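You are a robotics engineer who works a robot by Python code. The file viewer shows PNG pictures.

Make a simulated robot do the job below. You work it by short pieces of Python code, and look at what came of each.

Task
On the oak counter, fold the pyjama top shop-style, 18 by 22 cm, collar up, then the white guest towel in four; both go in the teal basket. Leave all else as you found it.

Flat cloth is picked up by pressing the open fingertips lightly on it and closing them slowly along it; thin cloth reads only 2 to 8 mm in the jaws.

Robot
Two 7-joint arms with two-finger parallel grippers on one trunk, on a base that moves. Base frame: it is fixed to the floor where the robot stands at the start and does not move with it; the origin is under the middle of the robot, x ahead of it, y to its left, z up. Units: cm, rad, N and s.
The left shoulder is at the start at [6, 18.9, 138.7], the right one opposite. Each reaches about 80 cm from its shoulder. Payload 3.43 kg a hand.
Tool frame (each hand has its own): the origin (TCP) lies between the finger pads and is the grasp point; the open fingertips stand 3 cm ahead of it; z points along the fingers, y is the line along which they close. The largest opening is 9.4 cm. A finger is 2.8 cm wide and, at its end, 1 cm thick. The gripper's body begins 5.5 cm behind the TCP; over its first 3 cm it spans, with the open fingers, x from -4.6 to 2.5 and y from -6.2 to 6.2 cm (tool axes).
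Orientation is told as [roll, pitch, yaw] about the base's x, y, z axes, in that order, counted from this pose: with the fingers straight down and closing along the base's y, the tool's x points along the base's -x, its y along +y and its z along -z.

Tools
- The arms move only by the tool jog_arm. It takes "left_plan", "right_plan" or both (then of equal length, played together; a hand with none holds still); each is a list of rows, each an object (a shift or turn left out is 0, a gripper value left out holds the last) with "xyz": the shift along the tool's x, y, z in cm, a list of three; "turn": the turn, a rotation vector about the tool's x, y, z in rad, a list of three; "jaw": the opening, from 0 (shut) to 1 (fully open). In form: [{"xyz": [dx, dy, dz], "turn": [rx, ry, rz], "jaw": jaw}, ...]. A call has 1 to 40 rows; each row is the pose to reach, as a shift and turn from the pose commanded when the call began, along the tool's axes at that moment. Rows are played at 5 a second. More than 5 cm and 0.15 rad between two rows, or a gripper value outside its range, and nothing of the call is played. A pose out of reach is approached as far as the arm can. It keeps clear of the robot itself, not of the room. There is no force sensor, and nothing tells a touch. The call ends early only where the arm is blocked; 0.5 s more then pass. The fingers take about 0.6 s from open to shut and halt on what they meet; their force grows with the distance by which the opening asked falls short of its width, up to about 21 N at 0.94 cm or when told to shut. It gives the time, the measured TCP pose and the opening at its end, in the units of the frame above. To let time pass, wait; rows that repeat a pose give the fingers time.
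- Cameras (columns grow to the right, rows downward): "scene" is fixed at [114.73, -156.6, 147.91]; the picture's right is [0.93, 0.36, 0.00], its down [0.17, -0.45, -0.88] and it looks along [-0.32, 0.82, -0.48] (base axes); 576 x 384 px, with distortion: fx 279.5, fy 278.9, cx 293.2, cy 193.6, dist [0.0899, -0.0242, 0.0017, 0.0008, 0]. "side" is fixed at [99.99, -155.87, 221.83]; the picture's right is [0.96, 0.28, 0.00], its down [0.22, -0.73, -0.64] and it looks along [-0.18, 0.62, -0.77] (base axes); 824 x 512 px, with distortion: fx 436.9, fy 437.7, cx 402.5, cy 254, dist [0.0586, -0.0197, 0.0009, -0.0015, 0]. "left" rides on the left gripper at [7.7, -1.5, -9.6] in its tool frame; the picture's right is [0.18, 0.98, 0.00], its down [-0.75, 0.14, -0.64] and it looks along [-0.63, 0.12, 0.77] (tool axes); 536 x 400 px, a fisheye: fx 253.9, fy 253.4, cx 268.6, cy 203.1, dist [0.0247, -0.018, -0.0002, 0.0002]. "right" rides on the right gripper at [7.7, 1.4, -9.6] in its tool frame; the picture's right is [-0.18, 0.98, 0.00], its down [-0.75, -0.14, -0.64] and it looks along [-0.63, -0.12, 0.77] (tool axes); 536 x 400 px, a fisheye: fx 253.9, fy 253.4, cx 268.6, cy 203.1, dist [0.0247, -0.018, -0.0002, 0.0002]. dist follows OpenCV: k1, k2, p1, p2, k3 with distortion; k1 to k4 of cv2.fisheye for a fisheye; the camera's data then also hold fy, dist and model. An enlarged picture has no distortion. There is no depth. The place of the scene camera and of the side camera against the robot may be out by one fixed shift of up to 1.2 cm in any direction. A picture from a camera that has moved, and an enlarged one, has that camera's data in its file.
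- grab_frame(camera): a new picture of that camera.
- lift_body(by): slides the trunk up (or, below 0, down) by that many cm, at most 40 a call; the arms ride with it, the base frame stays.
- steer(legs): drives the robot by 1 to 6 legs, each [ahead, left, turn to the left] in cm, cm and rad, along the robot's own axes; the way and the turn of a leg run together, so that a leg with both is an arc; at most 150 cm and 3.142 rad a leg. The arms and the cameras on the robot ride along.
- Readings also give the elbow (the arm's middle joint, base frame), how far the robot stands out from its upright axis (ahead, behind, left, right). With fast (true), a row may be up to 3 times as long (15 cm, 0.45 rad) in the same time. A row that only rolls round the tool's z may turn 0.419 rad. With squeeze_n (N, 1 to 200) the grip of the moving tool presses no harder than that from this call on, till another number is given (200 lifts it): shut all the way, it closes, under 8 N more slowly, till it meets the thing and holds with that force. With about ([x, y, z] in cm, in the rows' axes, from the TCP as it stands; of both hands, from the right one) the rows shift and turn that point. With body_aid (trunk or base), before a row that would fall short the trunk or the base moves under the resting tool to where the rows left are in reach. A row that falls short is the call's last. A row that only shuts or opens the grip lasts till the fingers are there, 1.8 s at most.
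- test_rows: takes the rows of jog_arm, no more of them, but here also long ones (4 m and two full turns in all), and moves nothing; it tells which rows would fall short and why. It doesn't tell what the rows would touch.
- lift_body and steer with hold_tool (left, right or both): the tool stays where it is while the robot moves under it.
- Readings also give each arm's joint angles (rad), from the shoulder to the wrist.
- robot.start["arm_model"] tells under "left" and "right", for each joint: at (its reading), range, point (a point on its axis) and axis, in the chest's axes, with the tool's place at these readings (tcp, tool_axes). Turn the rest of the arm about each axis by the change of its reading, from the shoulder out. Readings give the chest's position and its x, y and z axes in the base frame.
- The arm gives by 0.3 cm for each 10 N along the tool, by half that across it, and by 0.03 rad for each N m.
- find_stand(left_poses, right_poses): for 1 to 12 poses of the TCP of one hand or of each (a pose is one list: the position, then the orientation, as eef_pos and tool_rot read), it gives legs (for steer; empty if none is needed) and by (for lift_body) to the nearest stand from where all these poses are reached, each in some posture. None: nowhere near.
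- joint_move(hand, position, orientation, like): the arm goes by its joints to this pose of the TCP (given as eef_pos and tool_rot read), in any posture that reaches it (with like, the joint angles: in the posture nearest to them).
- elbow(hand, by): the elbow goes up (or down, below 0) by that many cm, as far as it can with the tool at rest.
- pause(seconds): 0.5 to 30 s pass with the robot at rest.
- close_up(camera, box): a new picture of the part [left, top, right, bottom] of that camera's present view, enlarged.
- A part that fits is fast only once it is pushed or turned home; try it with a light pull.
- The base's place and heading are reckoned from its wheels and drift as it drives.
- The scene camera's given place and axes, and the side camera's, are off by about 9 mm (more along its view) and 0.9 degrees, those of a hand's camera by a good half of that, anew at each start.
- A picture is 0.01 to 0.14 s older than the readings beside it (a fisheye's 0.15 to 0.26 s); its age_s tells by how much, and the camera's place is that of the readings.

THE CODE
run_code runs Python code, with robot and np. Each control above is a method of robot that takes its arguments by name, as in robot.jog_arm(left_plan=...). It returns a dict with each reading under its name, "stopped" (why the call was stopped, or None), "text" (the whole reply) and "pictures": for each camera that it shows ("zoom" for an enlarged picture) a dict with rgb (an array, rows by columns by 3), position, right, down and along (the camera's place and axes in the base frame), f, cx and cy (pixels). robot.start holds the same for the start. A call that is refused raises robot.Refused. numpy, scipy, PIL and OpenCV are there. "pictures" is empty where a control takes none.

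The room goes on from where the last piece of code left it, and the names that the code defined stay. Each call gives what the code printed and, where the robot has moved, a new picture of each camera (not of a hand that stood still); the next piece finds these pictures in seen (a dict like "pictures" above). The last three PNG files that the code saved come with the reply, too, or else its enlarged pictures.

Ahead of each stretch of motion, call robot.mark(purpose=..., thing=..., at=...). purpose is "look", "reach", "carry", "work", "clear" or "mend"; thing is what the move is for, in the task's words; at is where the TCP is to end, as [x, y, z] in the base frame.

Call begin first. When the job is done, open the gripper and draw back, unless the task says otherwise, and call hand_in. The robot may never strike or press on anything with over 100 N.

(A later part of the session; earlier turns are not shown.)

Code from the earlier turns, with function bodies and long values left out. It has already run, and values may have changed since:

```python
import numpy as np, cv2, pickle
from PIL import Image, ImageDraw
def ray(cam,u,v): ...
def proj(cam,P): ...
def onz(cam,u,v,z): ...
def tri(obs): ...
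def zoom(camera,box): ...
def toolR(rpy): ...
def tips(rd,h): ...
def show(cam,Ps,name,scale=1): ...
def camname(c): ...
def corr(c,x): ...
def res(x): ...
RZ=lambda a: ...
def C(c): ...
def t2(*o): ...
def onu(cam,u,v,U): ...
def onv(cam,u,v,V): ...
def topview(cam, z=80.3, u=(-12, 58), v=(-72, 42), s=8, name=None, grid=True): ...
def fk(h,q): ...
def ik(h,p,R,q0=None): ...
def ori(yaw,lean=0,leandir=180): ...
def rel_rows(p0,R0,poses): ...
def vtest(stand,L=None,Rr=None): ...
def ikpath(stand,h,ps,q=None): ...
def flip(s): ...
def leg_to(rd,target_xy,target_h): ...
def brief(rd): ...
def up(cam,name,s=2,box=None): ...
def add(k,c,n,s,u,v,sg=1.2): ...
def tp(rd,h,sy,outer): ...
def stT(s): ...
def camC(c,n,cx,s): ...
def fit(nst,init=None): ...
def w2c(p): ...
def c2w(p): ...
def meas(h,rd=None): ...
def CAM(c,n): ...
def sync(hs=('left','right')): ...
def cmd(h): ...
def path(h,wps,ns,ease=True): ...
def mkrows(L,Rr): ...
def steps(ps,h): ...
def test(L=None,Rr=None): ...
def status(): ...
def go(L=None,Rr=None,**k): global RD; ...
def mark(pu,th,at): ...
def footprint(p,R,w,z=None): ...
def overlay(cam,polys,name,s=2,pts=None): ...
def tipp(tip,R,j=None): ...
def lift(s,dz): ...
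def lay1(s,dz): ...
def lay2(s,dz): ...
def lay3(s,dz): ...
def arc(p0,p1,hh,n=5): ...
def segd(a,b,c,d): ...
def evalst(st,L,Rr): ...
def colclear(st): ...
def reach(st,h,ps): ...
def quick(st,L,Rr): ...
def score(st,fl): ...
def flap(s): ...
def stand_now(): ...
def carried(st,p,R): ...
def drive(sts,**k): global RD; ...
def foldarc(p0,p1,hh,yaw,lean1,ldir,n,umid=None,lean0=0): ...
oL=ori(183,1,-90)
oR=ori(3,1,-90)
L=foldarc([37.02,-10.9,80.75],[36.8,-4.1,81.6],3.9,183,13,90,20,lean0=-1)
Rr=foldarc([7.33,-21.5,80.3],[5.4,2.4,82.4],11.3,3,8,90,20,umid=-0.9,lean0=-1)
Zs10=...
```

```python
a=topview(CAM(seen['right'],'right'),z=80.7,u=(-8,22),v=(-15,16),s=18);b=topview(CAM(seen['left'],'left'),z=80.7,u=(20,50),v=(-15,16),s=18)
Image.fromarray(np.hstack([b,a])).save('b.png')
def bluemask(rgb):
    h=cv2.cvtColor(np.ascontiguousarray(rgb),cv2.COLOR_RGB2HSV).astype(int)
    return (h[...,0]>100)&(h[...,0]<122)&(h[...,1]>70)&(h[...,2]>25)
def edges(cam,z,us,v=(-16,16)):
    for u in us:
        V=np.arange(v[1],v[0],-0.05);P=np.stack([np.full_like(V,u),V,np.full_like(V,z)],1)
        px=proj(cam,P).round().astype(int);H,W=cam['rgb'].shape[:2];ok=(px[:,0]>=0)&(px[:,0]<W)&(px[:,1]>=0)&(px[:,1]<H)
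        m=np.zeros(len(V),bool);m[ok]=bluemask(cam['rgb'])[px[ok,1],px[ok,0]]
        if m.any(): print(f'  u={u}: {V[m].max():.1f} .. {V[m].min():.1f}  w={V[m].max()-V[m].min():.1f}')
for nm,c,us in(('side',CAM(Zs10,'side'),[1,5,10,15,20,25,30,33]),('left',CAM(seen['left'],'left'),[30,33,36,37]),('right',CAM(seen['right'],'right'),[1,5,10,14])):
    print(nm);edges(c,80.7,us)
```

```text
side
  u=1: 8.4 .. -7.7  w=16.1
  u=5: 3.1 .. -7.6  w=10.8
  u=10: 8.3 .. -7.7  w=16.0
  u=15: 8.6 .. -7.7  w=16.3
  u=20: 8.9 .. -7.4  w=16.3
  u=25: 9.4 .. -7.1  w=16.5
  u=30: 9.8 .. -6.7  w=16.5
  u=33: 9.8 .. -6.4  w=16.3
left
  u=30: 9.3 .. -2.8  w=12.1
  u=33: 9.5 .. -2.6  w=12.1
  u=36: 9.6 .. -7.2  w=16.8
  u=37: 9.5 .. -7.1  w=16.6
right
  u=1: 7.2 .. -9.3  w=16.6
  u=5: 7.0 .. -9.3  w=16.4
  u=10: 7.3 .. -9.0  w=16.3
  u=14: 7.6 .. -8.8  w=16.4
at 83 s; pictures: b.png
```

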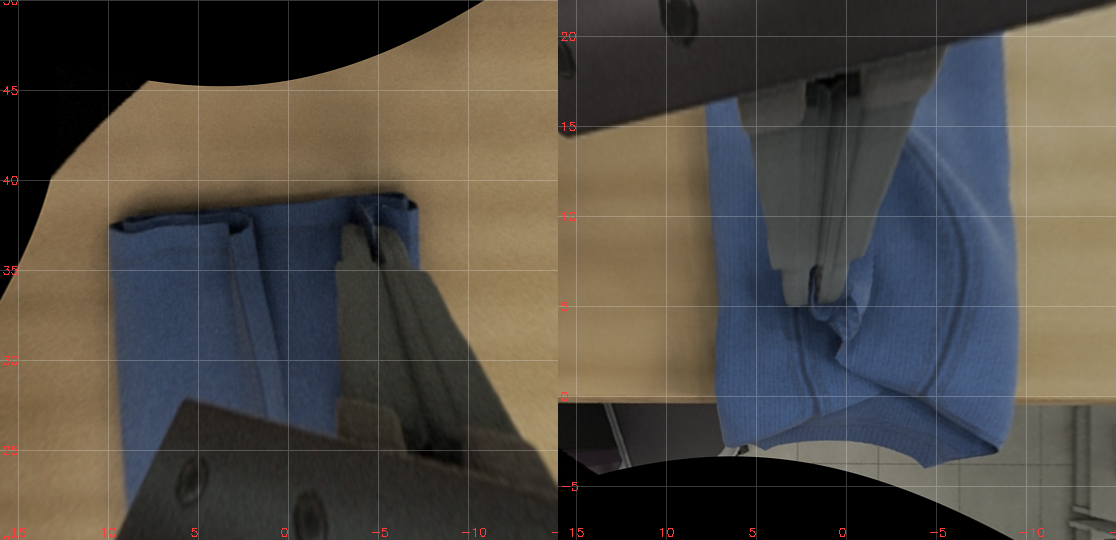

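```python
L=path('left',[tipp([36.9,-6.2,82.9],ori(183,13,90)),tipp([36.95,-7.3,82.6],ori(183,14,90)),tipp([36.95,-6.5,81.7],ori(183,15,90))],[3,2,3])
Rr=path('right',[tipp([5.3,-1.0,85.6],ori(3,6,90)),tipp([5.4,-2.4,85.2],ori(3,6,90)),tipp([5.5,-0.3,82.4],ori(3,8,90))],[3,2,3])
if test(L,Rr):
    mark('mend','pyjama top right side',L[-1][0]);go(L,Rr)
    Zc10=zoom('scene',[210,160,335,250]);Zs10=zoom('side',[325,210,465,340])
    for nm,c,us in(('side',CAM(Zs10,'side'),[1,10,15,20,25,30,33]),('left',CAM(robot.grab_frame(camera='left')['pictures']['left'],'left'),[33,36,37]),('right',CAM(robot.grab_frame(camera='right')['pictures']['right'],'right'),[1,5,10,14])):
        print(nm);edges(c,80.7,us)
    topview(CAM(Zs10,'side'),z=80.7,u=(-10,46),v=(-20,22),s=16,name='a.png');Image.fromarray(Zc10['rgb']).resize((1152,768),Image.BICUBIC).save('c.png')
```

```text
left 8 rows, max step (0.98, 0.009)
right 8 rows, max step (1.95, 0.012)
every row is in reach
t 85.3 stopped None chest z 117.8
  left [37.01 -5.75 84.59] err [ 0.06 -0.03 -0.01] rot err [-0.002, 0.002, -0.003] w 0.42 q [ 0.02  0.79  0.57  1.45  0.86  0.12 -2.72]
  right [ 5.55  0.09 85.38] err [ 0.05 -0.03  0.01] rot err [-0.002, -0.0, 0.001] w 0.35 q [-0.37  0.24  1.21  1.52 -0.99  0.11  0.06]
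side
  u=1: 8.4 .. -7.9  w=16.3
  u=10: 8.3 .. -8.2  w=16.5
  u=15: 8.6 .. -8.3  w=16.9
  u=20: 9.0 .. -8.3  w=17.4
  u=25: 9.4 .. -8.2  w=17.6
  u=30: 9.6 .. -7.9  w=17.5
  u=33: 9.9 .. -7.8  w=17.7
left
  u=33: 9.4 .. -5.2  w=14.6
  u=36: 9.5 .. -5.5  w=15.0
  u=37: 9.6 .. -7.2  w=16.9
right
  u=1: 7.4 .. -9.2  w=16.7
  u=5: 7.2 .. -9.2  w=16.4
  u=10: 7.4 .. -9.5  w=16.9
  u=14: 7.6 .. -9.7  w=17.3
at 85 s; pictures: scene, right, left, side, a.png, c.png
```

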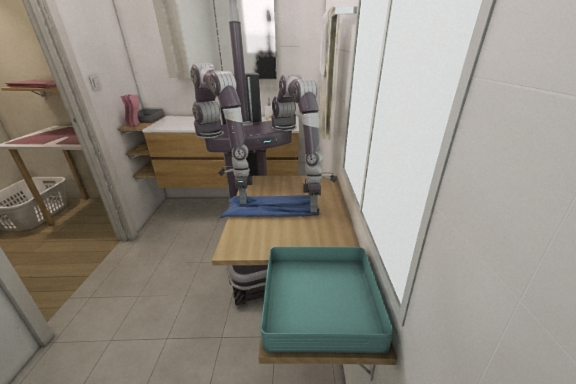

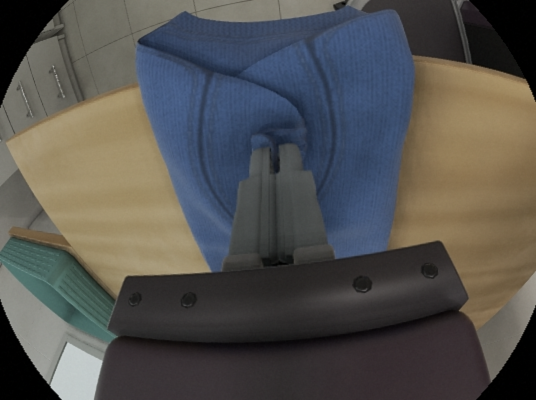

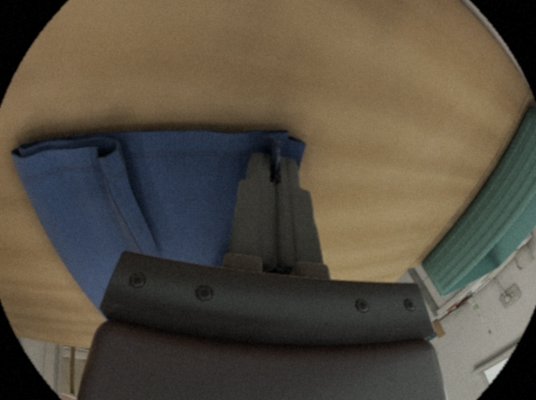

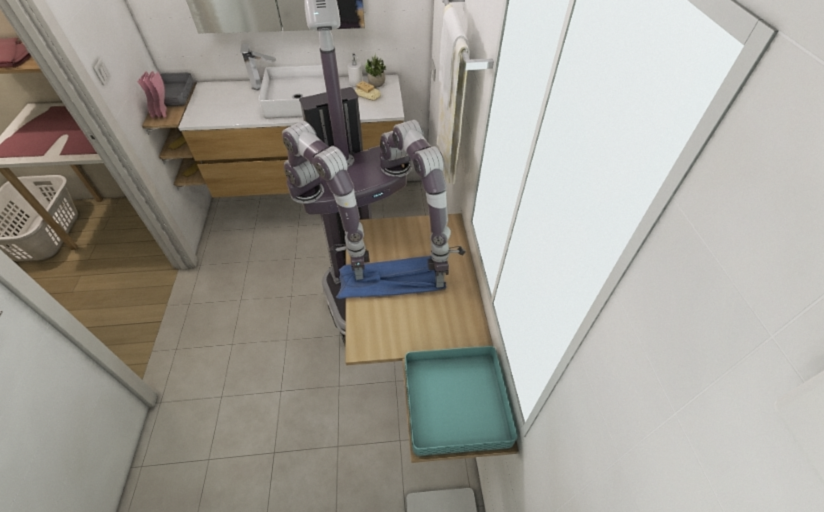

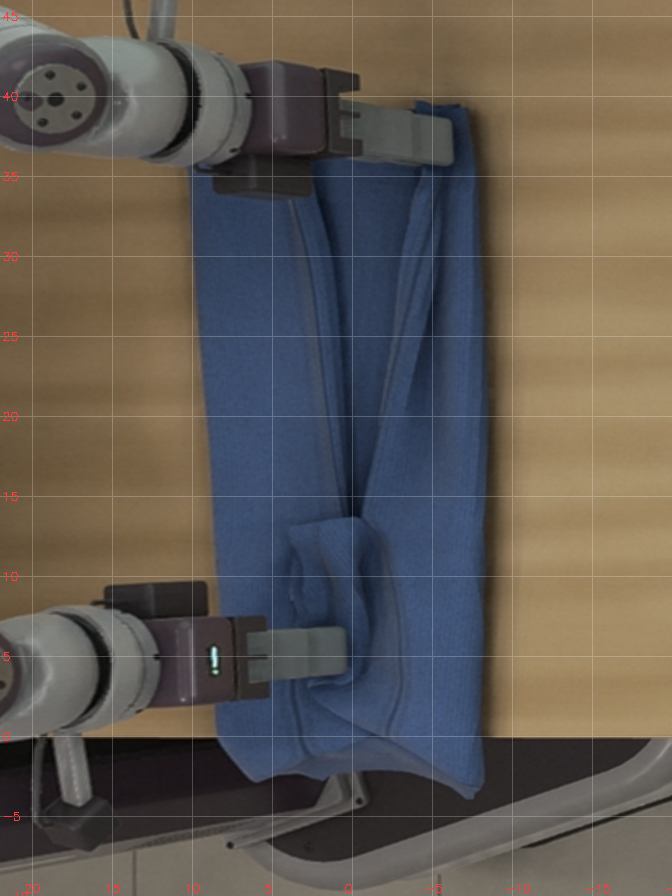

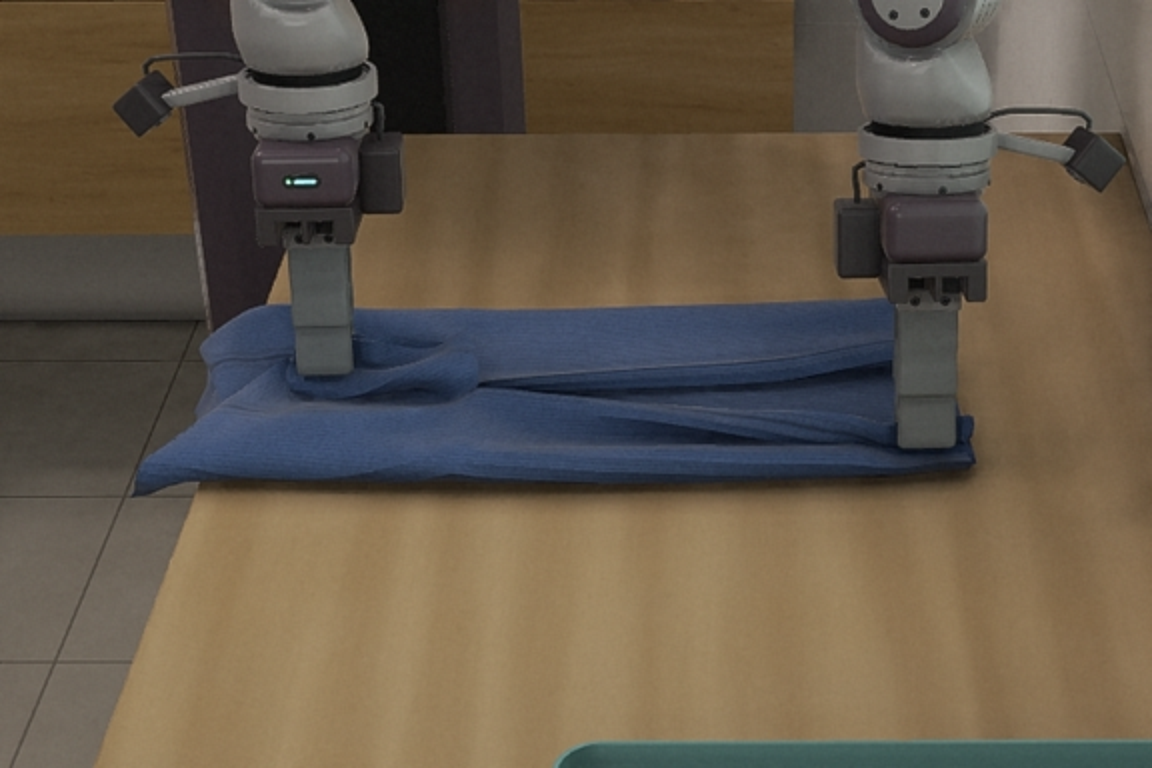

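```python
L=path('left',[tipp([36.8,-3.9,81.9],ori(183,4,90),0.58)],[5],ease=False)
Rr=path('right',[tipp([5.4,2.3,82.7],ori(3,2,90),0.58)],[5],ease=False)
mark('clear','pyjama top right side',L[-1][0]);go(L,Rr)
Z=zoom('scene',[210,160,335,250]);Zs8=zoom('side',[325,210,465,340]);Z=zoom('right',[130,0,410,280])
```

```text
t 86.8 stopped None chest z 117.8
  left [36.78 -3.64 84.91] err [-0.02  0.05  0.02] rot err [0.002, -0.002, -0.001] w 5.49 q [ 0.    1.07 -0.01  1.76  0.08  0.25 -1.93]
  right [ 5.42  2.45 85.62] err [ 0.02  0.05 -0.08] rot err [0.002, -0.002, -0.002] w 5.42 q [-0.37  0.44  0.86  1.79 -0.89  0.03 -0.03]
at 87 s; pictures: scene, right, left, side, 160_zoom.png, 161_zoom.png, 162_zoom.png
```

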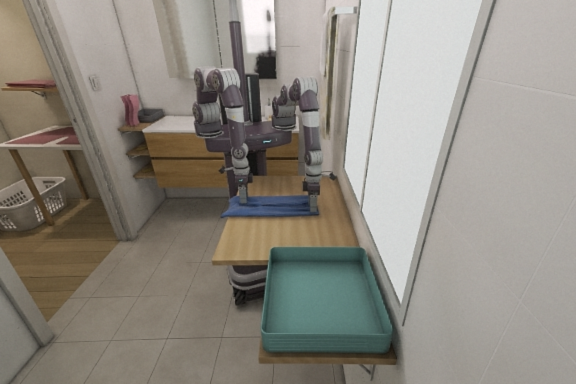

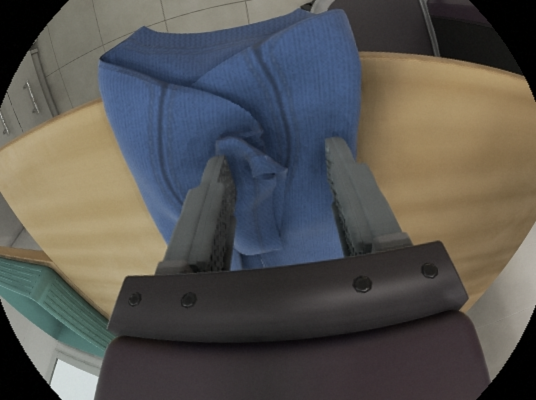

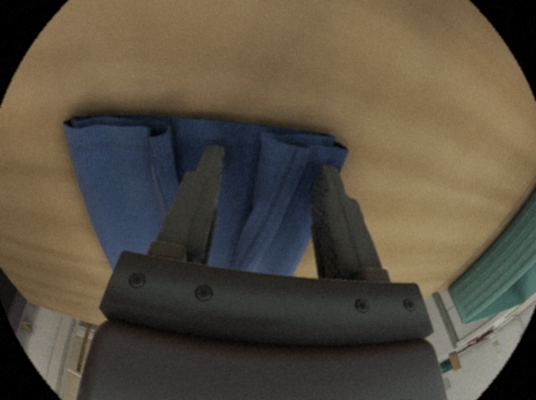

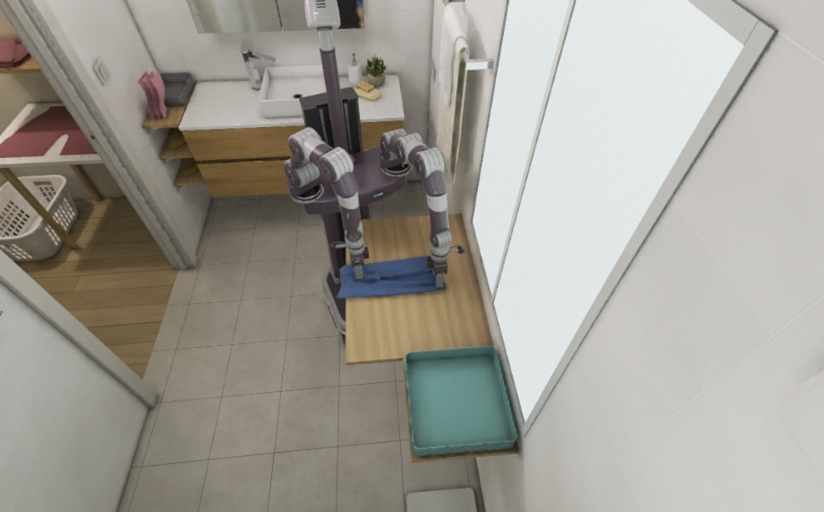

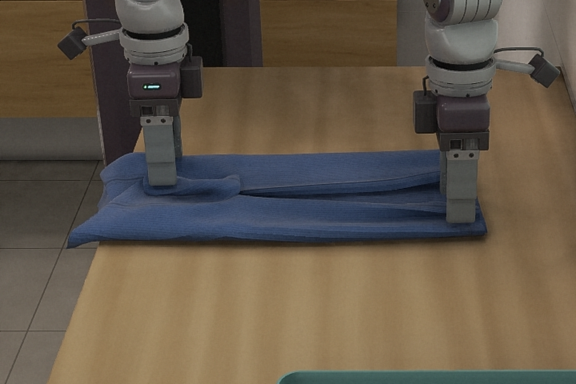

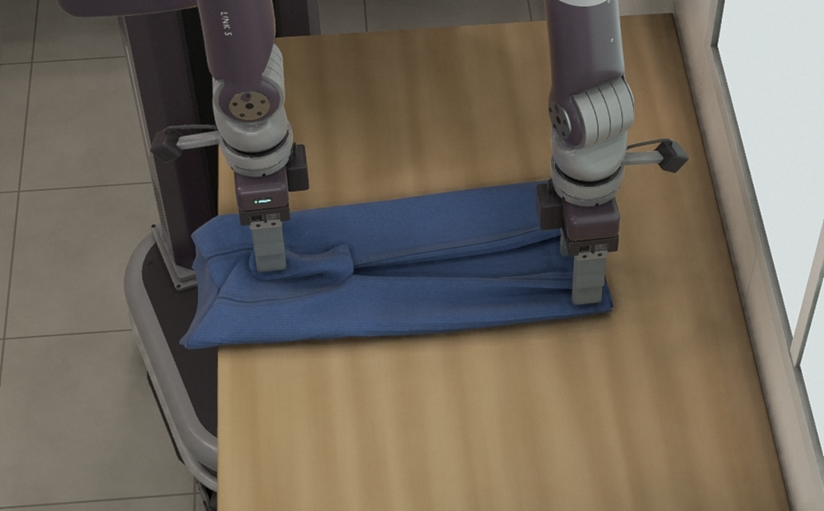

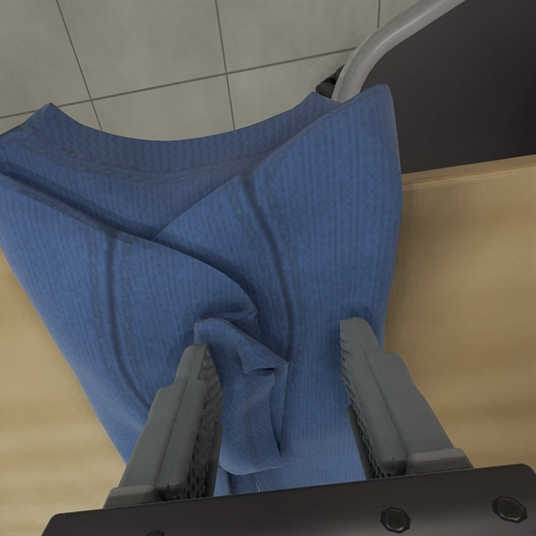

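```python
def ori2(s,lean,az=0):
    # closing line in the lean plane, camera outward; wrist leans toward the robot and az deg outward
    return RZ(np.radians(-az*s))@ori(-90*s,lean)
def half(s,az=14):
    v=6.5*s
    return [tipp([-5,v,92],ori2(s,45,az)),tipp([-6,v,80.5],ori2(s,70,az)),tipp([-0.8,v,79.7],ori2(s,70,az)),tipp([-1,v,86],ori2(s,60,az)),tipp([-3,v,94],ori2(s,40,az*.7)),tipp([-3,v,100],ori2(s,22,az*.4)),tipp([6,v,98],ori2(s,12,0)),tipp([15,v,91],ori2(s,8,0)),tipp([20.5,v,82.5],ori2(s,5,0)),tipp([24,v,84],ori2(s,15,0))]
for st in [(-45,0,0,117.8),(-43,0,0,117.8),(-41,0,0,117.8),(-42,0,0,122)]:
    print(st,vtest(st,half(1),half(-1))['text'][:700])
def simleg(st0,st1,n=8):
    th=np.radians(st1[2]-st0[2]);d=(RZ(np.radians(st0[2])).T@np.array([st1[0]-st0[0],st1[1]-st0[1],0]))[:2]
    V=lambda t:np.array([[np.sin(t),-(1-np.cos(t))],[1-np.cos(t),np.sin(t)]])/t
    w=np.linalg.solve(V(th),d);out=[]
    for f in np.linspace(0.01,1,n):
        p=RZ(np.radians(st0[2]))[:2,:2]@(V(th*f)@(w*f))+st0[:2];out.append((p[0],p[1],st0[2]+np.degrees(th*f),st0[3]))
    return out
for s in simleg(stand_now(),(-43,0,0,117.8)): print(np.array(s),round(colclear(s),1))
```

```text
(-45, 0, 0, 117.8) left hand would fall short: row 1, 2, 3, 4, 5, 6, 7, 8, 9, 10 (row 1: joint 3, 7 at its end (1 is at the shoulder); short by 8.3 cm and 0.349 rad; another posture of the arm reaches the last pose; with body_aid the robot looks for a place from which the rows are in reach)
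right hand would fall short: row 2, 3, 4, 5, 6, 9, 10 (row 2: joint 2, 3, 5 at its end (1 is at the shoulder); short by 11.6 cm and 0.401 rad; another posture of the arm reaches the last pose; with body_aid the robot looks for a place from which the rows are in reach)
(-43, 0, 0, 117.8) left hand would fall short: row 1, 2, 3, 4, 5, 6, 7, 8, 9, 10 (row 1: joint 3, 7 at its end (1 is at the shoulder); short by 9.2 cm and 0.349 rad; another posture of the arm reaches the last pose; with body_aid the robot looks for a place from which the rows are in reach)
right hand would fall short: row 2, 3, 4, 5 (row 2: joint 3, 5, 6 at its end (1 is at the shoulder); short by 9.2 cm and 0.314 rad; another posture of the arm reaches the last pose; with body_aid the robot looks for a place from which the rows are in reach)
(-41, 0, 0, 117.8) left hand would fall short: row 1, 2, 3, 4, 5, 6, 7, 8, 9, 10 (row 1: joint 3, 7 at its end (1 is at the shoulder); short by 10.5 cm and 0.367 rad; another posture of the arm reaches the last pose; with body_aid the robot looks for a place from which the rows are in reach)
right hand would fall short: row 2, 3, 4 (row 2: the arm would meet the robot's body; short by 12.2 cm and 0.419 rad; another posture of the arm reaches the last pose; with body_aid the robot looks for a place from which the rows are in reach)
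(-42, 0, 0, 122) left hand would fall short: row 1, 2, 3, 4, 5, 6, 7, 8, 9, 10 (row 1: joint 3, 7 at its end (1 is at the shoulder); short by 9.7 cm and 0.401 rad; another posture of the arm reaches the last pose; with body_aid the robot looks for a place from which the rows are in reach)
right hand would fall short: row 2, 3, 4, 5 (row 2: joint 3, 5, 6 at its end (1 is at the shoulder); short by 10.7 cm and 0.367 rad; another posture of the arm reaches the last pose; with body_aid the robot looks for a place from which the rows are in reach)
[  2.52  36.78 -70.24 117.8 ] 10.1
[ -6.27  35.41 -60.2  117.8 ] 12.5
[-14.69  32.53 -50.17 117.8 ] 16.6
[-22.48  28.23 -40.14 117.8 ] 23.5
[-29.4   22.64 -30.1  117.8 ] 31.7
[-35.24  15.93 -20.07 117.8 ] 39.9
[-39.82   8.31 -10.03 117.8 ] 46.8
[-43.    0.    0.  117.8] 52.0
at 87 s; pictures: scene, side
```

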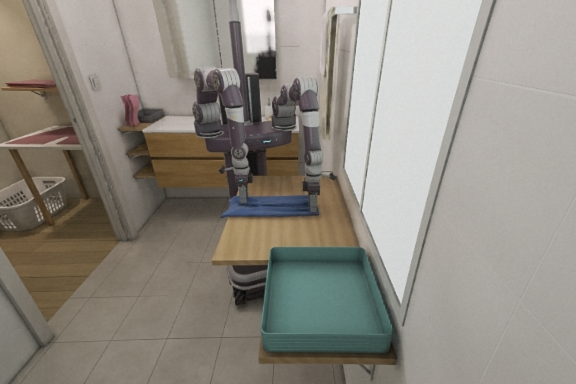

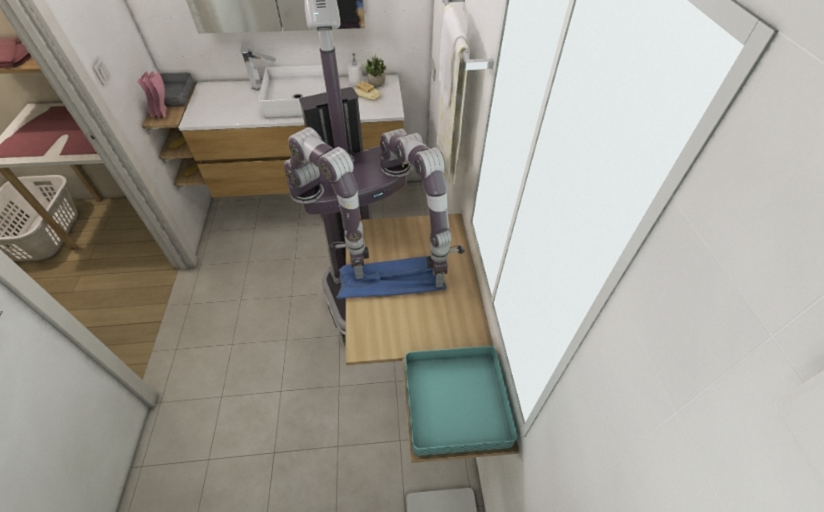

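```python
def shoulder(st,s): return RZ(np.radians(st[2]))@[5.9,18.9*s,0]+[st[0],st[1],st[3]]
def inplane(st,s,tip,lean,yaw=None,j=None):
    """lean toward own shoulder; yaw: heading of the closing line as in ori(), default: closing line in the lean plane, camera outward"""
    d=shoulder(st,s)-np.array(tip);az=np.degrees(np.arctan2(d[1],d[0]))
    y=(az-180-90*s) if yaw is None else yaw
    return tipp(tip,ori(y,lean,az),j)
def half(st,s):
    v=6.5*s
    return [inplane(st,s,[0,v+3*s,93],0),inplane(st,s,[-3,v,90],35),inplane(st,s,[-6,v,80.5],65),inplane(st,s,[-0.8,v,79.7],65),inplane(st,s,[-1,v,86],55),inplane(st,s,[-3,v,94],35),inplane(st,s,[-3,v,100],18),inplane(st,s,[6,v,98],10,-90*s),inplane(st,s,[15,v,91],8,-90*s),inplane(st,s,[20.5,v,82.5],5,-90*s),inplane(st,s,[24,v,84],15,-90*s)]
for st in [(-48,0,0,117.8),(-45,0,0,117.8),(-43,0,0,124)]:
    print(st)
    for q,e,P in ikpath(st,'left',half(st,1),[-.3,.8,0,1.8,0,.4,-1.3]): print('  ',q,round(e,1),P[3],P[5])
    print(vtest(st,half(st,1),half(st,-1))['text'][:700])
```

```text
(-48, 0, 0, 117.8)
   [-0.22  0.82 -0.02  1.76 -0.    0.58 -1.57] 0.0 [-17.3   13.4  137.22] [ -0.01   9.5  116.5 ]
   [-0.31  0.64  0.35  2.17  0.   -0.63 -1.57] 0.0 [-18.61  11.47 136.36] [-15.86  10.58 109.24]
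   [-0.33  1.19  0.72  1.79  0.   -1.7  -1.57] 0.0 [-15.17   9.61 115.09] [-26.15  13.42  90.42]
   [-0.29  1.21  0.63  1.7   0.   -1.54 -1.57] 0.0 [-14.13  10.49 115.87] [-21.2   12.63  89.62]
   [-0.3   0.89  0.56  2.    0.   -1.27 -1.57] 0.0 [-14.82  10.66 126.31] [-19.44  12.06  99.47]
   [-0.31  0.51  0.32  2.23  0.   -0.52 -1.57] 0.0 [-21.39  12.36 139.89] [-15.86  10.58 113.24]
   [-0.31  0.42  0.12  2.09 -0.01  0.2  -1.56] 0.0 [-25.44  13.66 144.23] [ -9.93   8.7  122.35]
   [-0.25  0.76  0.    1.62 -0.    0.58 -1.32] 0.0 [-18.43  12.84 138.37] [  2.04   7.52 121.14]
   [-0.22  1.24 -0.11  1.04 -0.    0.83 -1.36] 0.0 [-11.96  12.39 126.62] [ 11.79   7.2  114.27]
   [-0.2   1.68 -0.21  0.55 -0.    0.93 -1.37] 2.8 [-10.79  12.73 114.28] [ 14.62   7.67 105.79]
   [-0.19  1.76 -0.21  0.34 -0.    0.92 -1.38] 2.1 [-11.11  13.12 111.75] [ 15.2    8.15 106.58]
left hand would fall short: row 10, 11 (row 10: joint 6 at its end (1 is at the shoulder); short by 6.4 cm and 0.035 rad; no clear posture reaches the last pose from here; it does with the base 10.0 cm ahead and 0.0 to the left; it does with the tool turned by [-0.401, -0.332, 0.017] rad about the base axes; with body_aid the robot looks for a place from which the rows are in reach)
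right hand would fall short: row 10, 11 (row 10: joint 6 at its end (1 is at the shoulder); short by 6.4 cm and 0.035 rad; no clear posture reaches the last pose from here; it does with the base 10.0 cm ahead and 0.0 to the left; it does with the tool turned by [-0.401, -0.332, -0.017] rad about the base axes; wi
(-45, 0, 0, 117.8)
   [-0.24  0.75  0.01  1.88 -0.    0.5  -1.57] 0.0 [-15.55  13.28 138.59] [ -0.01   9.5  116.5 ]
   [-0.33  0.6   0.41  2.24  0.   -0.72 -1.57] 0.0 [-16.24  11.06 136.51] [-15.76  10.88 109.24]
   [-0.36  1.19  0.81  1.8   0.   -1.79 -1.57] 0.0 [-13.14   9.12 114.  ] [-25.95  13.97  90.42]
   [-0.32  1.2   0.71  1.72  0.   -1.62 -1.57] 0.0 [-11.91  10.07 115.13] [-21.07  13.06  89.62]
   [-0.32  0.87  0.63  2.04  0.   -1.36 -1.57] 0.0 [-12.3   10.16 125.72] [-19.31  12.46  99.47]
   [-0.33  0.46  0.37  2.31  0.   -0.6  -1.57] 0.0 [-19.2   12.08 140.27] [-15.76  10.88 113.24]
   [-0.33  0.35  0.15  2.19 -0.01  0.14 -1.56] 0.0 [-24.05  13.78 145.12] [ -9.88   8.86 122.35]
   [-0.27  0.68  0.03  1.75 -0.    0.51 -1.3 ] 0.0 [-16.98  12.86 139.95] [  2.05   7.58 121.14]
   [-0.23  1.11 -0.06  1.25 -0.    0.7  -1.34] 0.0 [-10.12  12.29 129.69] [ 11.8    7.23 114.27]
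   [-0.21  1.63 -0.21  0.67 -0.    0.93 -1.36] 1.0 [ -7.71  12.4  116.04] [ 17.05   7.22 105.85]
   [-0.2   1.72 -0.24  0.47 -0.    0.93 -1.38] 0.0 [ -7.87  12.8  113.54] [ 18.02   7.67 106.7 ]
left hand would fall short: row 10, 11 (row 10: joint 6 at its end (1 is at the shoulder); short by 2.0 cm and 0.017 rad; another posture of the arm reaches the last pose; with body_aid the robot looks for a place from which the rows are in reach)
right hand would fall short: row 10, 11 (row 10: joint 6 at its end (1 is at the shoulder); short by 2.1 cm and 0.017 rad; another posture of the arm reaches the last pose; with body_aid the robot looks for a place from which the rows are in reach)
(-43, 0, 0, 124)
   [-0.25  0.85  0.09  1.9  -0.    0.31 -1.57] 0.0 [-11.22  12.37 141.2 ] [ -0.01   9.5  116.5 ]
   [-0.35  0.79  0.51  2.14  0.   -0.91 -1.57] 0.0 [-11.28   9.5  136.11] [-15.68  11.11 109.24]
   [-0.38  1.46  0.75  1.62  0.   -1.81 -1.57] 0.0 [-12.54   9.04 113.64] [-25.79  14.39  90.42]
   [-0.33  1.45  0.66  1.55  0.   -1.66 -1.57] 0.0 [-11.03   9.96 114.79] [-20.96  13.39  89.62]
   [-0.33  1.12  0.64  1.9   0.   -1.47 -1.57] 0.0 [ -9.49   9.39 124.72] [-19.21  12.76  99.47]
   [-0.35  0.68  0.43  2.27  0.   -0.85 -1.57] 0.0 [-12.95  10.12 140.36] [-15.68  11.11 113.24]
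   [-0.35  0.49  0.2   2.25  0.01 -0.11 -1.58] 0.0 [-18.17  12.05 148.13] [ -9.84   8.99 122.35]
   [-0.28  0.77  0.07  1.82 -0.    0.31 -1.29] 0.0 [-12.94  11.98 143.49] [  2.07   7.63 121.14]
   [-0.24  1.19 -0.04  1.31 -0.    0.54 -1.33] 0.0 [ -7.29  11.84 133.19] [ 11.81   7.26 114.27]
   [-0.21  1.8  -0.21  0.53 -0.    0.93 -1.36] 0.4 [ -6.51  12.35 116.81] [ 17.93   7.05 105.94]
   [-0.2   1.74 -0.2   0.6  -0.    0.74 -1.37] 0.0 [ -6.13  12.65 118.35] [ 18.03   7.71 106.7 ]
left hand would fall short: row 10 (row 10: joint 6 at its end (1 is at the shoulder); short by 0.5 cm and 0.0 rad; another posture of the arm reaches the last pose; with body_aid the robot looks for a place from which the rows are in reach)
right hand would fall short: row 10 (row 10: joint 6 at its end (1 is at the shoulder); short by 0.5 cm and 0.0 rad; another posture of the arm reaches the last pose; with body_aid the robot looks for a place from which the rows are in reach)
at 87 s; pictures: scene, side
```

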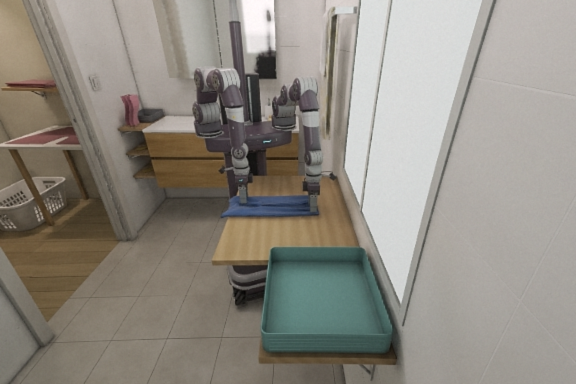

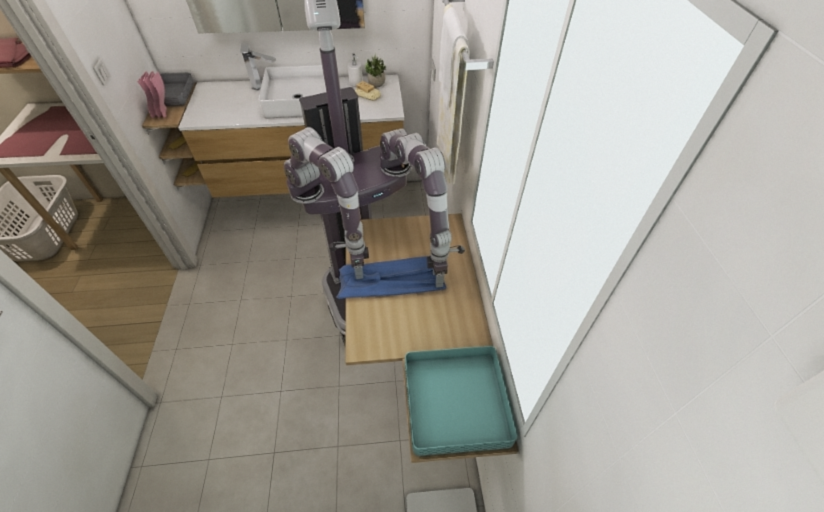

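```python
A2=(-43,0,0,117.8)
pl=carried(A2,*inplane(A2,1,[0,11,92],0)[:2]);pr=carried(A2,*inplane(A2,-1,[0,-11,92],0)[:2])
print(pl[0],pr[0])
L=path('left',[tipp([36.75,-3.2,83.2],ori(183,3,90)),tipp([36.5,-2.5,86],ori(183,2,90)),tipp([34,-1.5,89],ori(186,1,90)),(pl[0],pl[1],0.7)],[2,3,2,4])
Rr=path('right',[tipp([5.6,2.9,82.05],ori(3,0,90)),tipp([5.6,5.8,82.0],ori(3,0,90)),tipp([5.8,6.5,85.5],ori(6,0,90)),(pr[0],pr[1],0.7)],[2,3,2,4])
if test(L,Rr):
    mark('clear','pyjama top right side',L[-1][0]);go(L,Rr)
    mark('reach','pyjama top collar end',[-3,6.5,81]);drive([A2])
```

```text
[27.58 -0.24 95.  ] [ 6.78 -7.42 95.  ]
left 11 rows, max step (2.2, 0.028)
right 11 rows, max step (4.97, 0.109)
every row is in reach
t 90.6 stopped None chest z 117.56
  left [27.58 -0.18 95.01] err [-0.    0.05  0.01] rot err [-0.002, -0.004, -0.002] w 6.61 q [-0.22  0.72 -0.01  2.04 -0.01  0.39 -1.56]
  right [ 6.81 -7.46 95.04] err [ 0.03 -0.05  0.04] rot err [-0.001, 0.002, 0.001] w 6.54 q [-0.21  0.64  0.14  1.95 -0.    0.41 -1.56]
legs [[-17.3  -60.56   1.24]] stand [-42.97  -0.06  -0.65 117.57]
t 94.5 stopped None chest z 117.57
  left [-0.6  10.82 94.99] err [-0.76  0.37 -0.01] rot err [0.002, -0.003, 0.004] w 6.61 q [-0.22  0.72 -0.01  2.04 -0.01  0.39 -1.56]
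  right [ -0.65 -11.2   94.99] err [-0.55  0.35 -0.01] rot err [-0.002, -0.002, 0.006] w 6.54 q [-0.21  0.64  0.14  1.95 -0.01  0.4  -1.56]
at 95 s; pictures: scene, right, left, side
```

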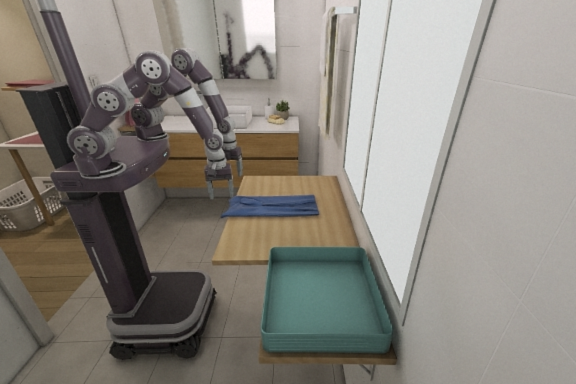

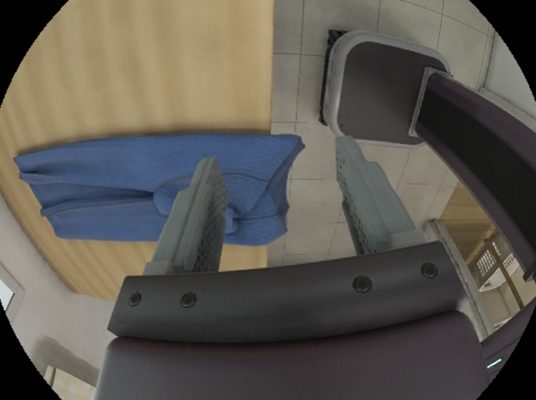

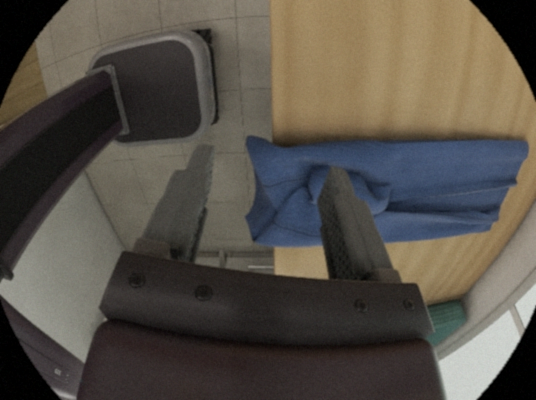

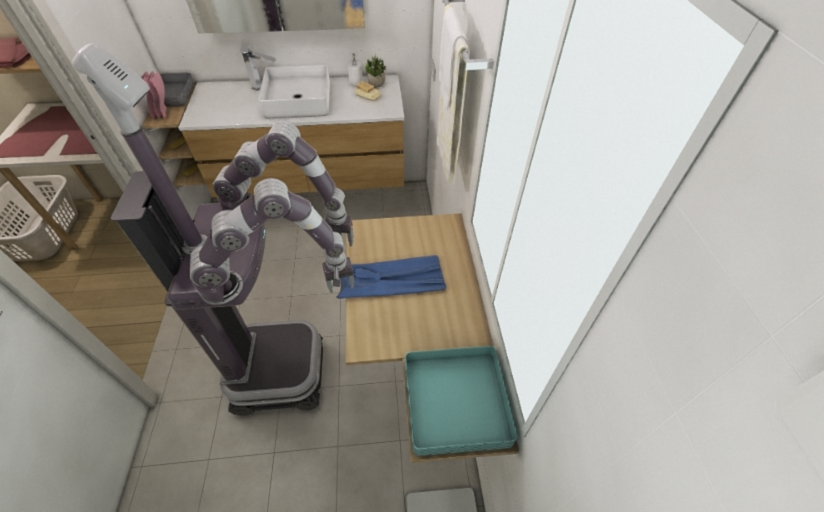

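```python
sync();S5={k:dict(v) for k,v in seen.items()}
Zs11=zoom('side',[325,225,465,320]);Zc11=zoom('scene',[212,180,262,230])
topview(CAM(Zs11,'side'),z=80.7,u=(-10,44),v=(-16,16),s=16,name='a.png');edges(CAM(Zs11,'side'),80.7,[2,5,10,15,20,25,30,33,37])
a=topview(CAM(S5['right'],'right'),z=79.9,u=(-8,42),v=(-20,20),s=14);b=topview(CAM(S5['left'],'left'),z=79.9,u=(-8,42),v=(-20,20),s=14)
Image.fromarray(np.hstack([b,a])).save('b.png')
Zr11=zoom('right',[200,110,340,260]);Zl11=zoom('left',[210,115,350,265])
Image.fromarray(np.hstack([Zl11['rgb'],Zr11['rgb'],np.pad(Zc11['rgb'],((0,536-384),(0,0),(0,0)))])).save('c.png')
```

```text
u=2: -3.6 .. -8.1  w=4.5
  u=5: 8.3 .. -8.2  w=16.5
  u=10: 8.3 .. -8.1  w=16.5
  u=15: 8.7 .. -8.2  w=16.9
  u=20: 9.0 .. -8.4  w=17.4
  u=25: 9.4 .. -8.2  w=17.6
  u=30: 9.7 .. -7.9  w=17.7
  u=33: 9.9 .. -7.7  w=17.6
  u=37: 10.1 .. -7.5  w=17.6
at 95 s; pictures: a.png, b.png, c.png
```

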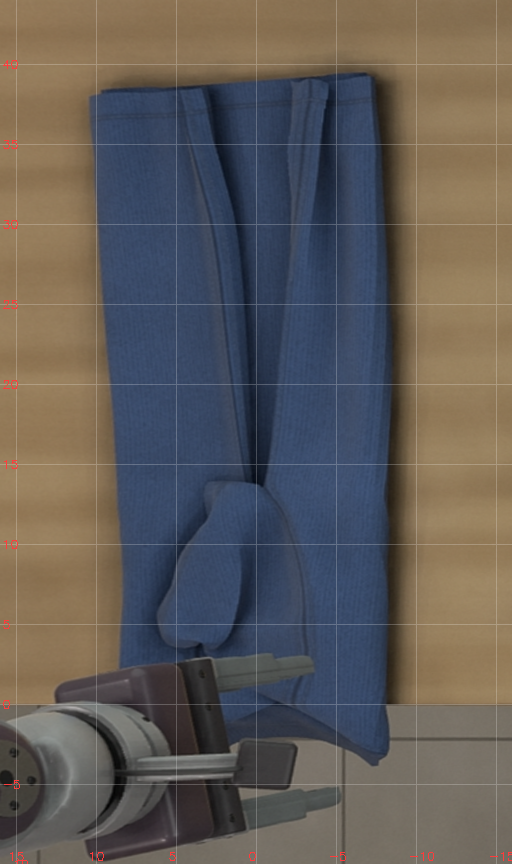

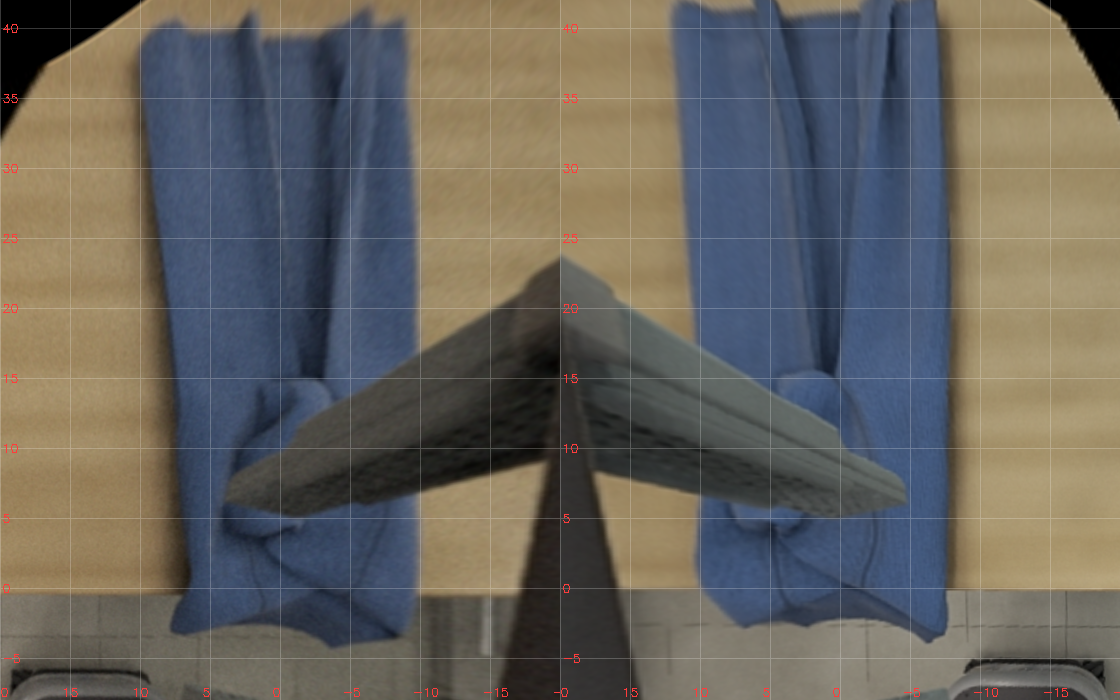

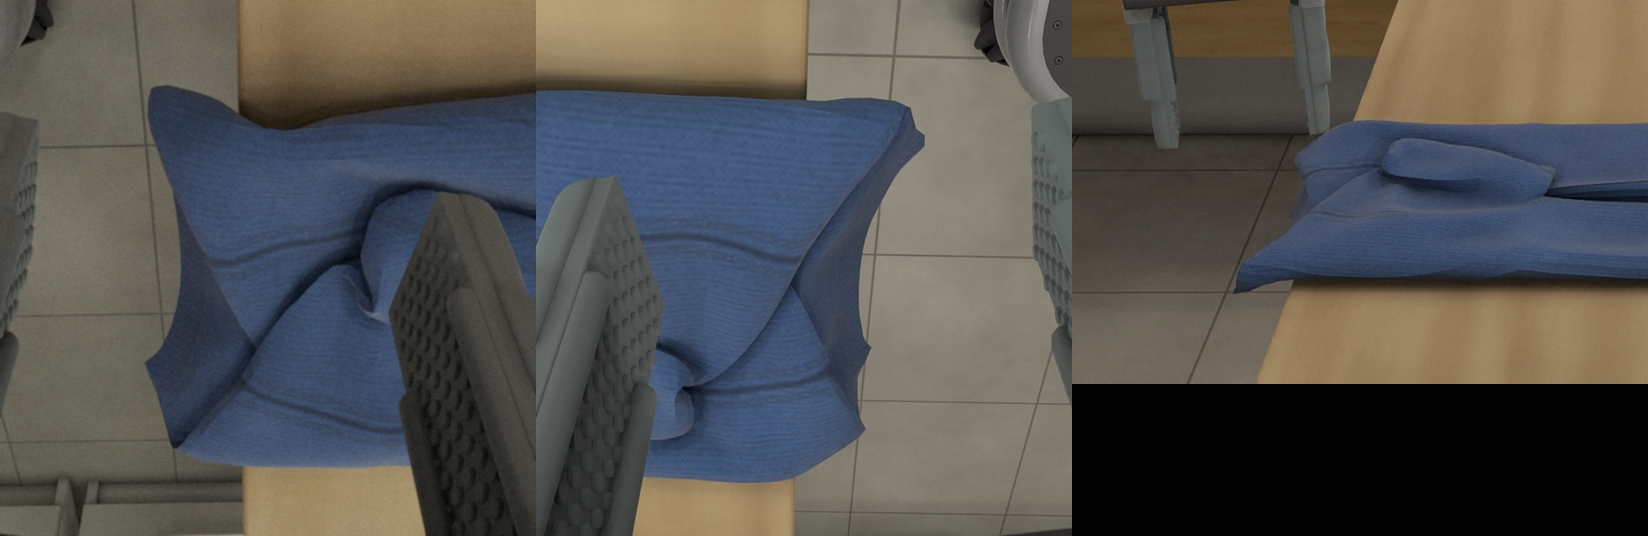

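```python
cl,cr,cc=CAM(Zl11,'left'),CAM(Zr11,'right'),CAM(Zc11,'scene')
for nm,a,b,c in [('cornerL',(152,90),(327,429),(224,160)),('cornerR',(177,446),(373,105),(168,268)),('neckR',(147,363),(388,140),(161,292)),('neckL',None,(334,348),(220,216)),('lump',(372,316),(150,388),(313,172)),('cross',(253,346),(257,285),(258,212)),('seamL',(212,264),(296,377),(236,171))]:
    o=[(k,*p) for k,p in((cl,a),(cr,b),(cc,c)) if p]
    print(nm,*tri(o), tri(o[:2])[0])
print('edge L cam',onz(cl,238,20,79.9),onz(cl,244,520,79.9),' R cam',onz(cr,272,20,79.9),onz(cr,257,520,79.9))
Zq=zoom('scene',[232,190,272,218]);Zq2=zoom('side',[350,255,400,300])
```

```text
cornerL [-3.05  7.46 79.35] [0.06, 0.09, 0.04] [-3.04  7.47 79.39]
cornerR [-3.15 -7.66 80.8 ] [0.07, 0.19, 0.19] [-3.23 -7.76 80.62]
neckR [-4.34 -5.37 77.96] [0.13, 0.11, 0.1] [-4.35 -5.33 78.09]
neckL [-3.29  5.54 76.35] [0.01, 0.01] [-3.29  5.54 76.35]
lump [ 3.85  1.18 82.8 ] [0.21, 0.63, 0.63] [ 3.75  1.45 83.43]
cross [ 0.34 -1.54 81.14] [0.39, 0.29, 0.62] [ 0.05 -1.55 81.41]
seamL [-1.27  2.35 81.59] [0.11, 0.15, 0.23] [-1.37  2.36 81.72]
edge L cam [-0.37  9.81 79.9 ] [ -0.45 -13.7   79.9 ]  R cam [-0.19 -9.97 79.9 ] [-0.08 13.07 79.9 ]
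at 95 s; pictures: 181_zoom.png, 182_zoom.png
```

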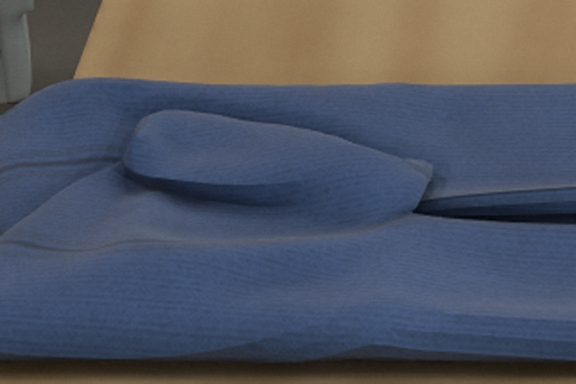

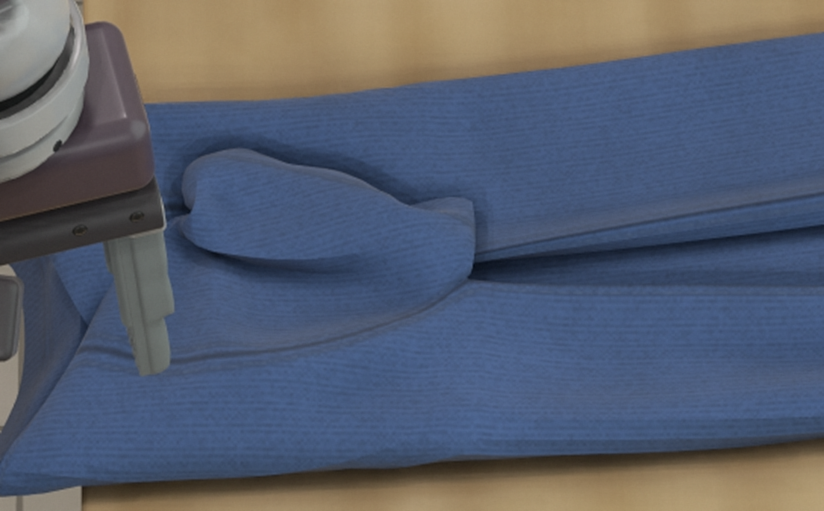

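```python
st=stand_now()
def appr(s,v,u1):
    return [inplane(st,s,[-3.5,9*s,89],30,-90*s,0.9),inplane(st,s,[-5.5,v+0.7*s,82],55,-90*s-3*s,1.0),tipp([-4.2,v,78.9],ori(-90*s,64,180-5*s),1.0),tipp([u1,v,78.7],ori(-90*s,65,180-3*s),1.0)]
L=path('left',appr(1,6.5,-1.0),[5,5,3,3]);Rr=path('right',appr(-1,-6.5,-0.8),[5,5,3,3])
for h,ps in(('left',L),('right',Rr)):
    print(np.array([p[0]+p[1]@[0,y,3] for p in ps[8:] for y in(-4.7,4.7)]).reshape(-1,6))
ok=test(L,Rr)
```

```text
[[-8.64  7.25 79.87 -2.27  7.94 86.75]
 [-8.4   6.78 78.32 -2.6   7.62 85.68]
 [-7.86  6.55 76.78 -2.59  7.3  84.53]
 [-7.12  6.27 75.38 -2.4   6.9  83.48]
 [-6.28  6.27 74.69 -2.12  6.73 83.11]
 [-5.3   6.28 74.56 -1.2   6.68 83.01]
 [-3.94  6.31 74.47  0.11  6.65 82.95]
 [-2.99  6.36 74.45  0.99  6.64 82.95]]
[[-2.26 -7.94 86.74 -8.64 -7.24 79.87]
 [-2.6  -7.62 85.67 -8.4  -6.78 78.33]
 [-2.59 -7.3  84.53 -7.86 -6.54 76.78]
 [-2.4  -6.9  83.48 -7.12 -6.27 75.38]
 [-2.12 -6.73 83.11 -6.28 -6.27 74.69]
 [-1.15 -6.68 83.01 -5.26 -6.28 74.56]
 [ 0.24 -6.65 82.95 -3.8  -6.31 74.47]
 [ 1.19 -6.64 82.95 -2.79 -6.36 74.45]]
left 16 rows, max step (1.93, 0.113)
right 16 rows, max step (1.93, 0.112)
left hand would fall short: row 5, 6, 7, 8, 9, 10, 11, 12, 13, 14, 15, 16 (row 5: joint 2 at its end (1 is at the shoulder); short by 1.3 cm and 0.122 rad; another posture of the arm reaches the last pose; with body_aid the robot looks for a place from which the rows are in reach)
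right hand would fall short: row 5, 6, 7, 8, 9, 10, 11, 12, 13, 14, 15, 16 (row 5: joint 2 at its end (1 is at the shoulder); short by 1.3 cm and 0.105 rad; another posture of the arm reaches the last pose; with body_aid the robot looks for a place from which the rows are in reach)
at 95 s; pictures: scene, side
```

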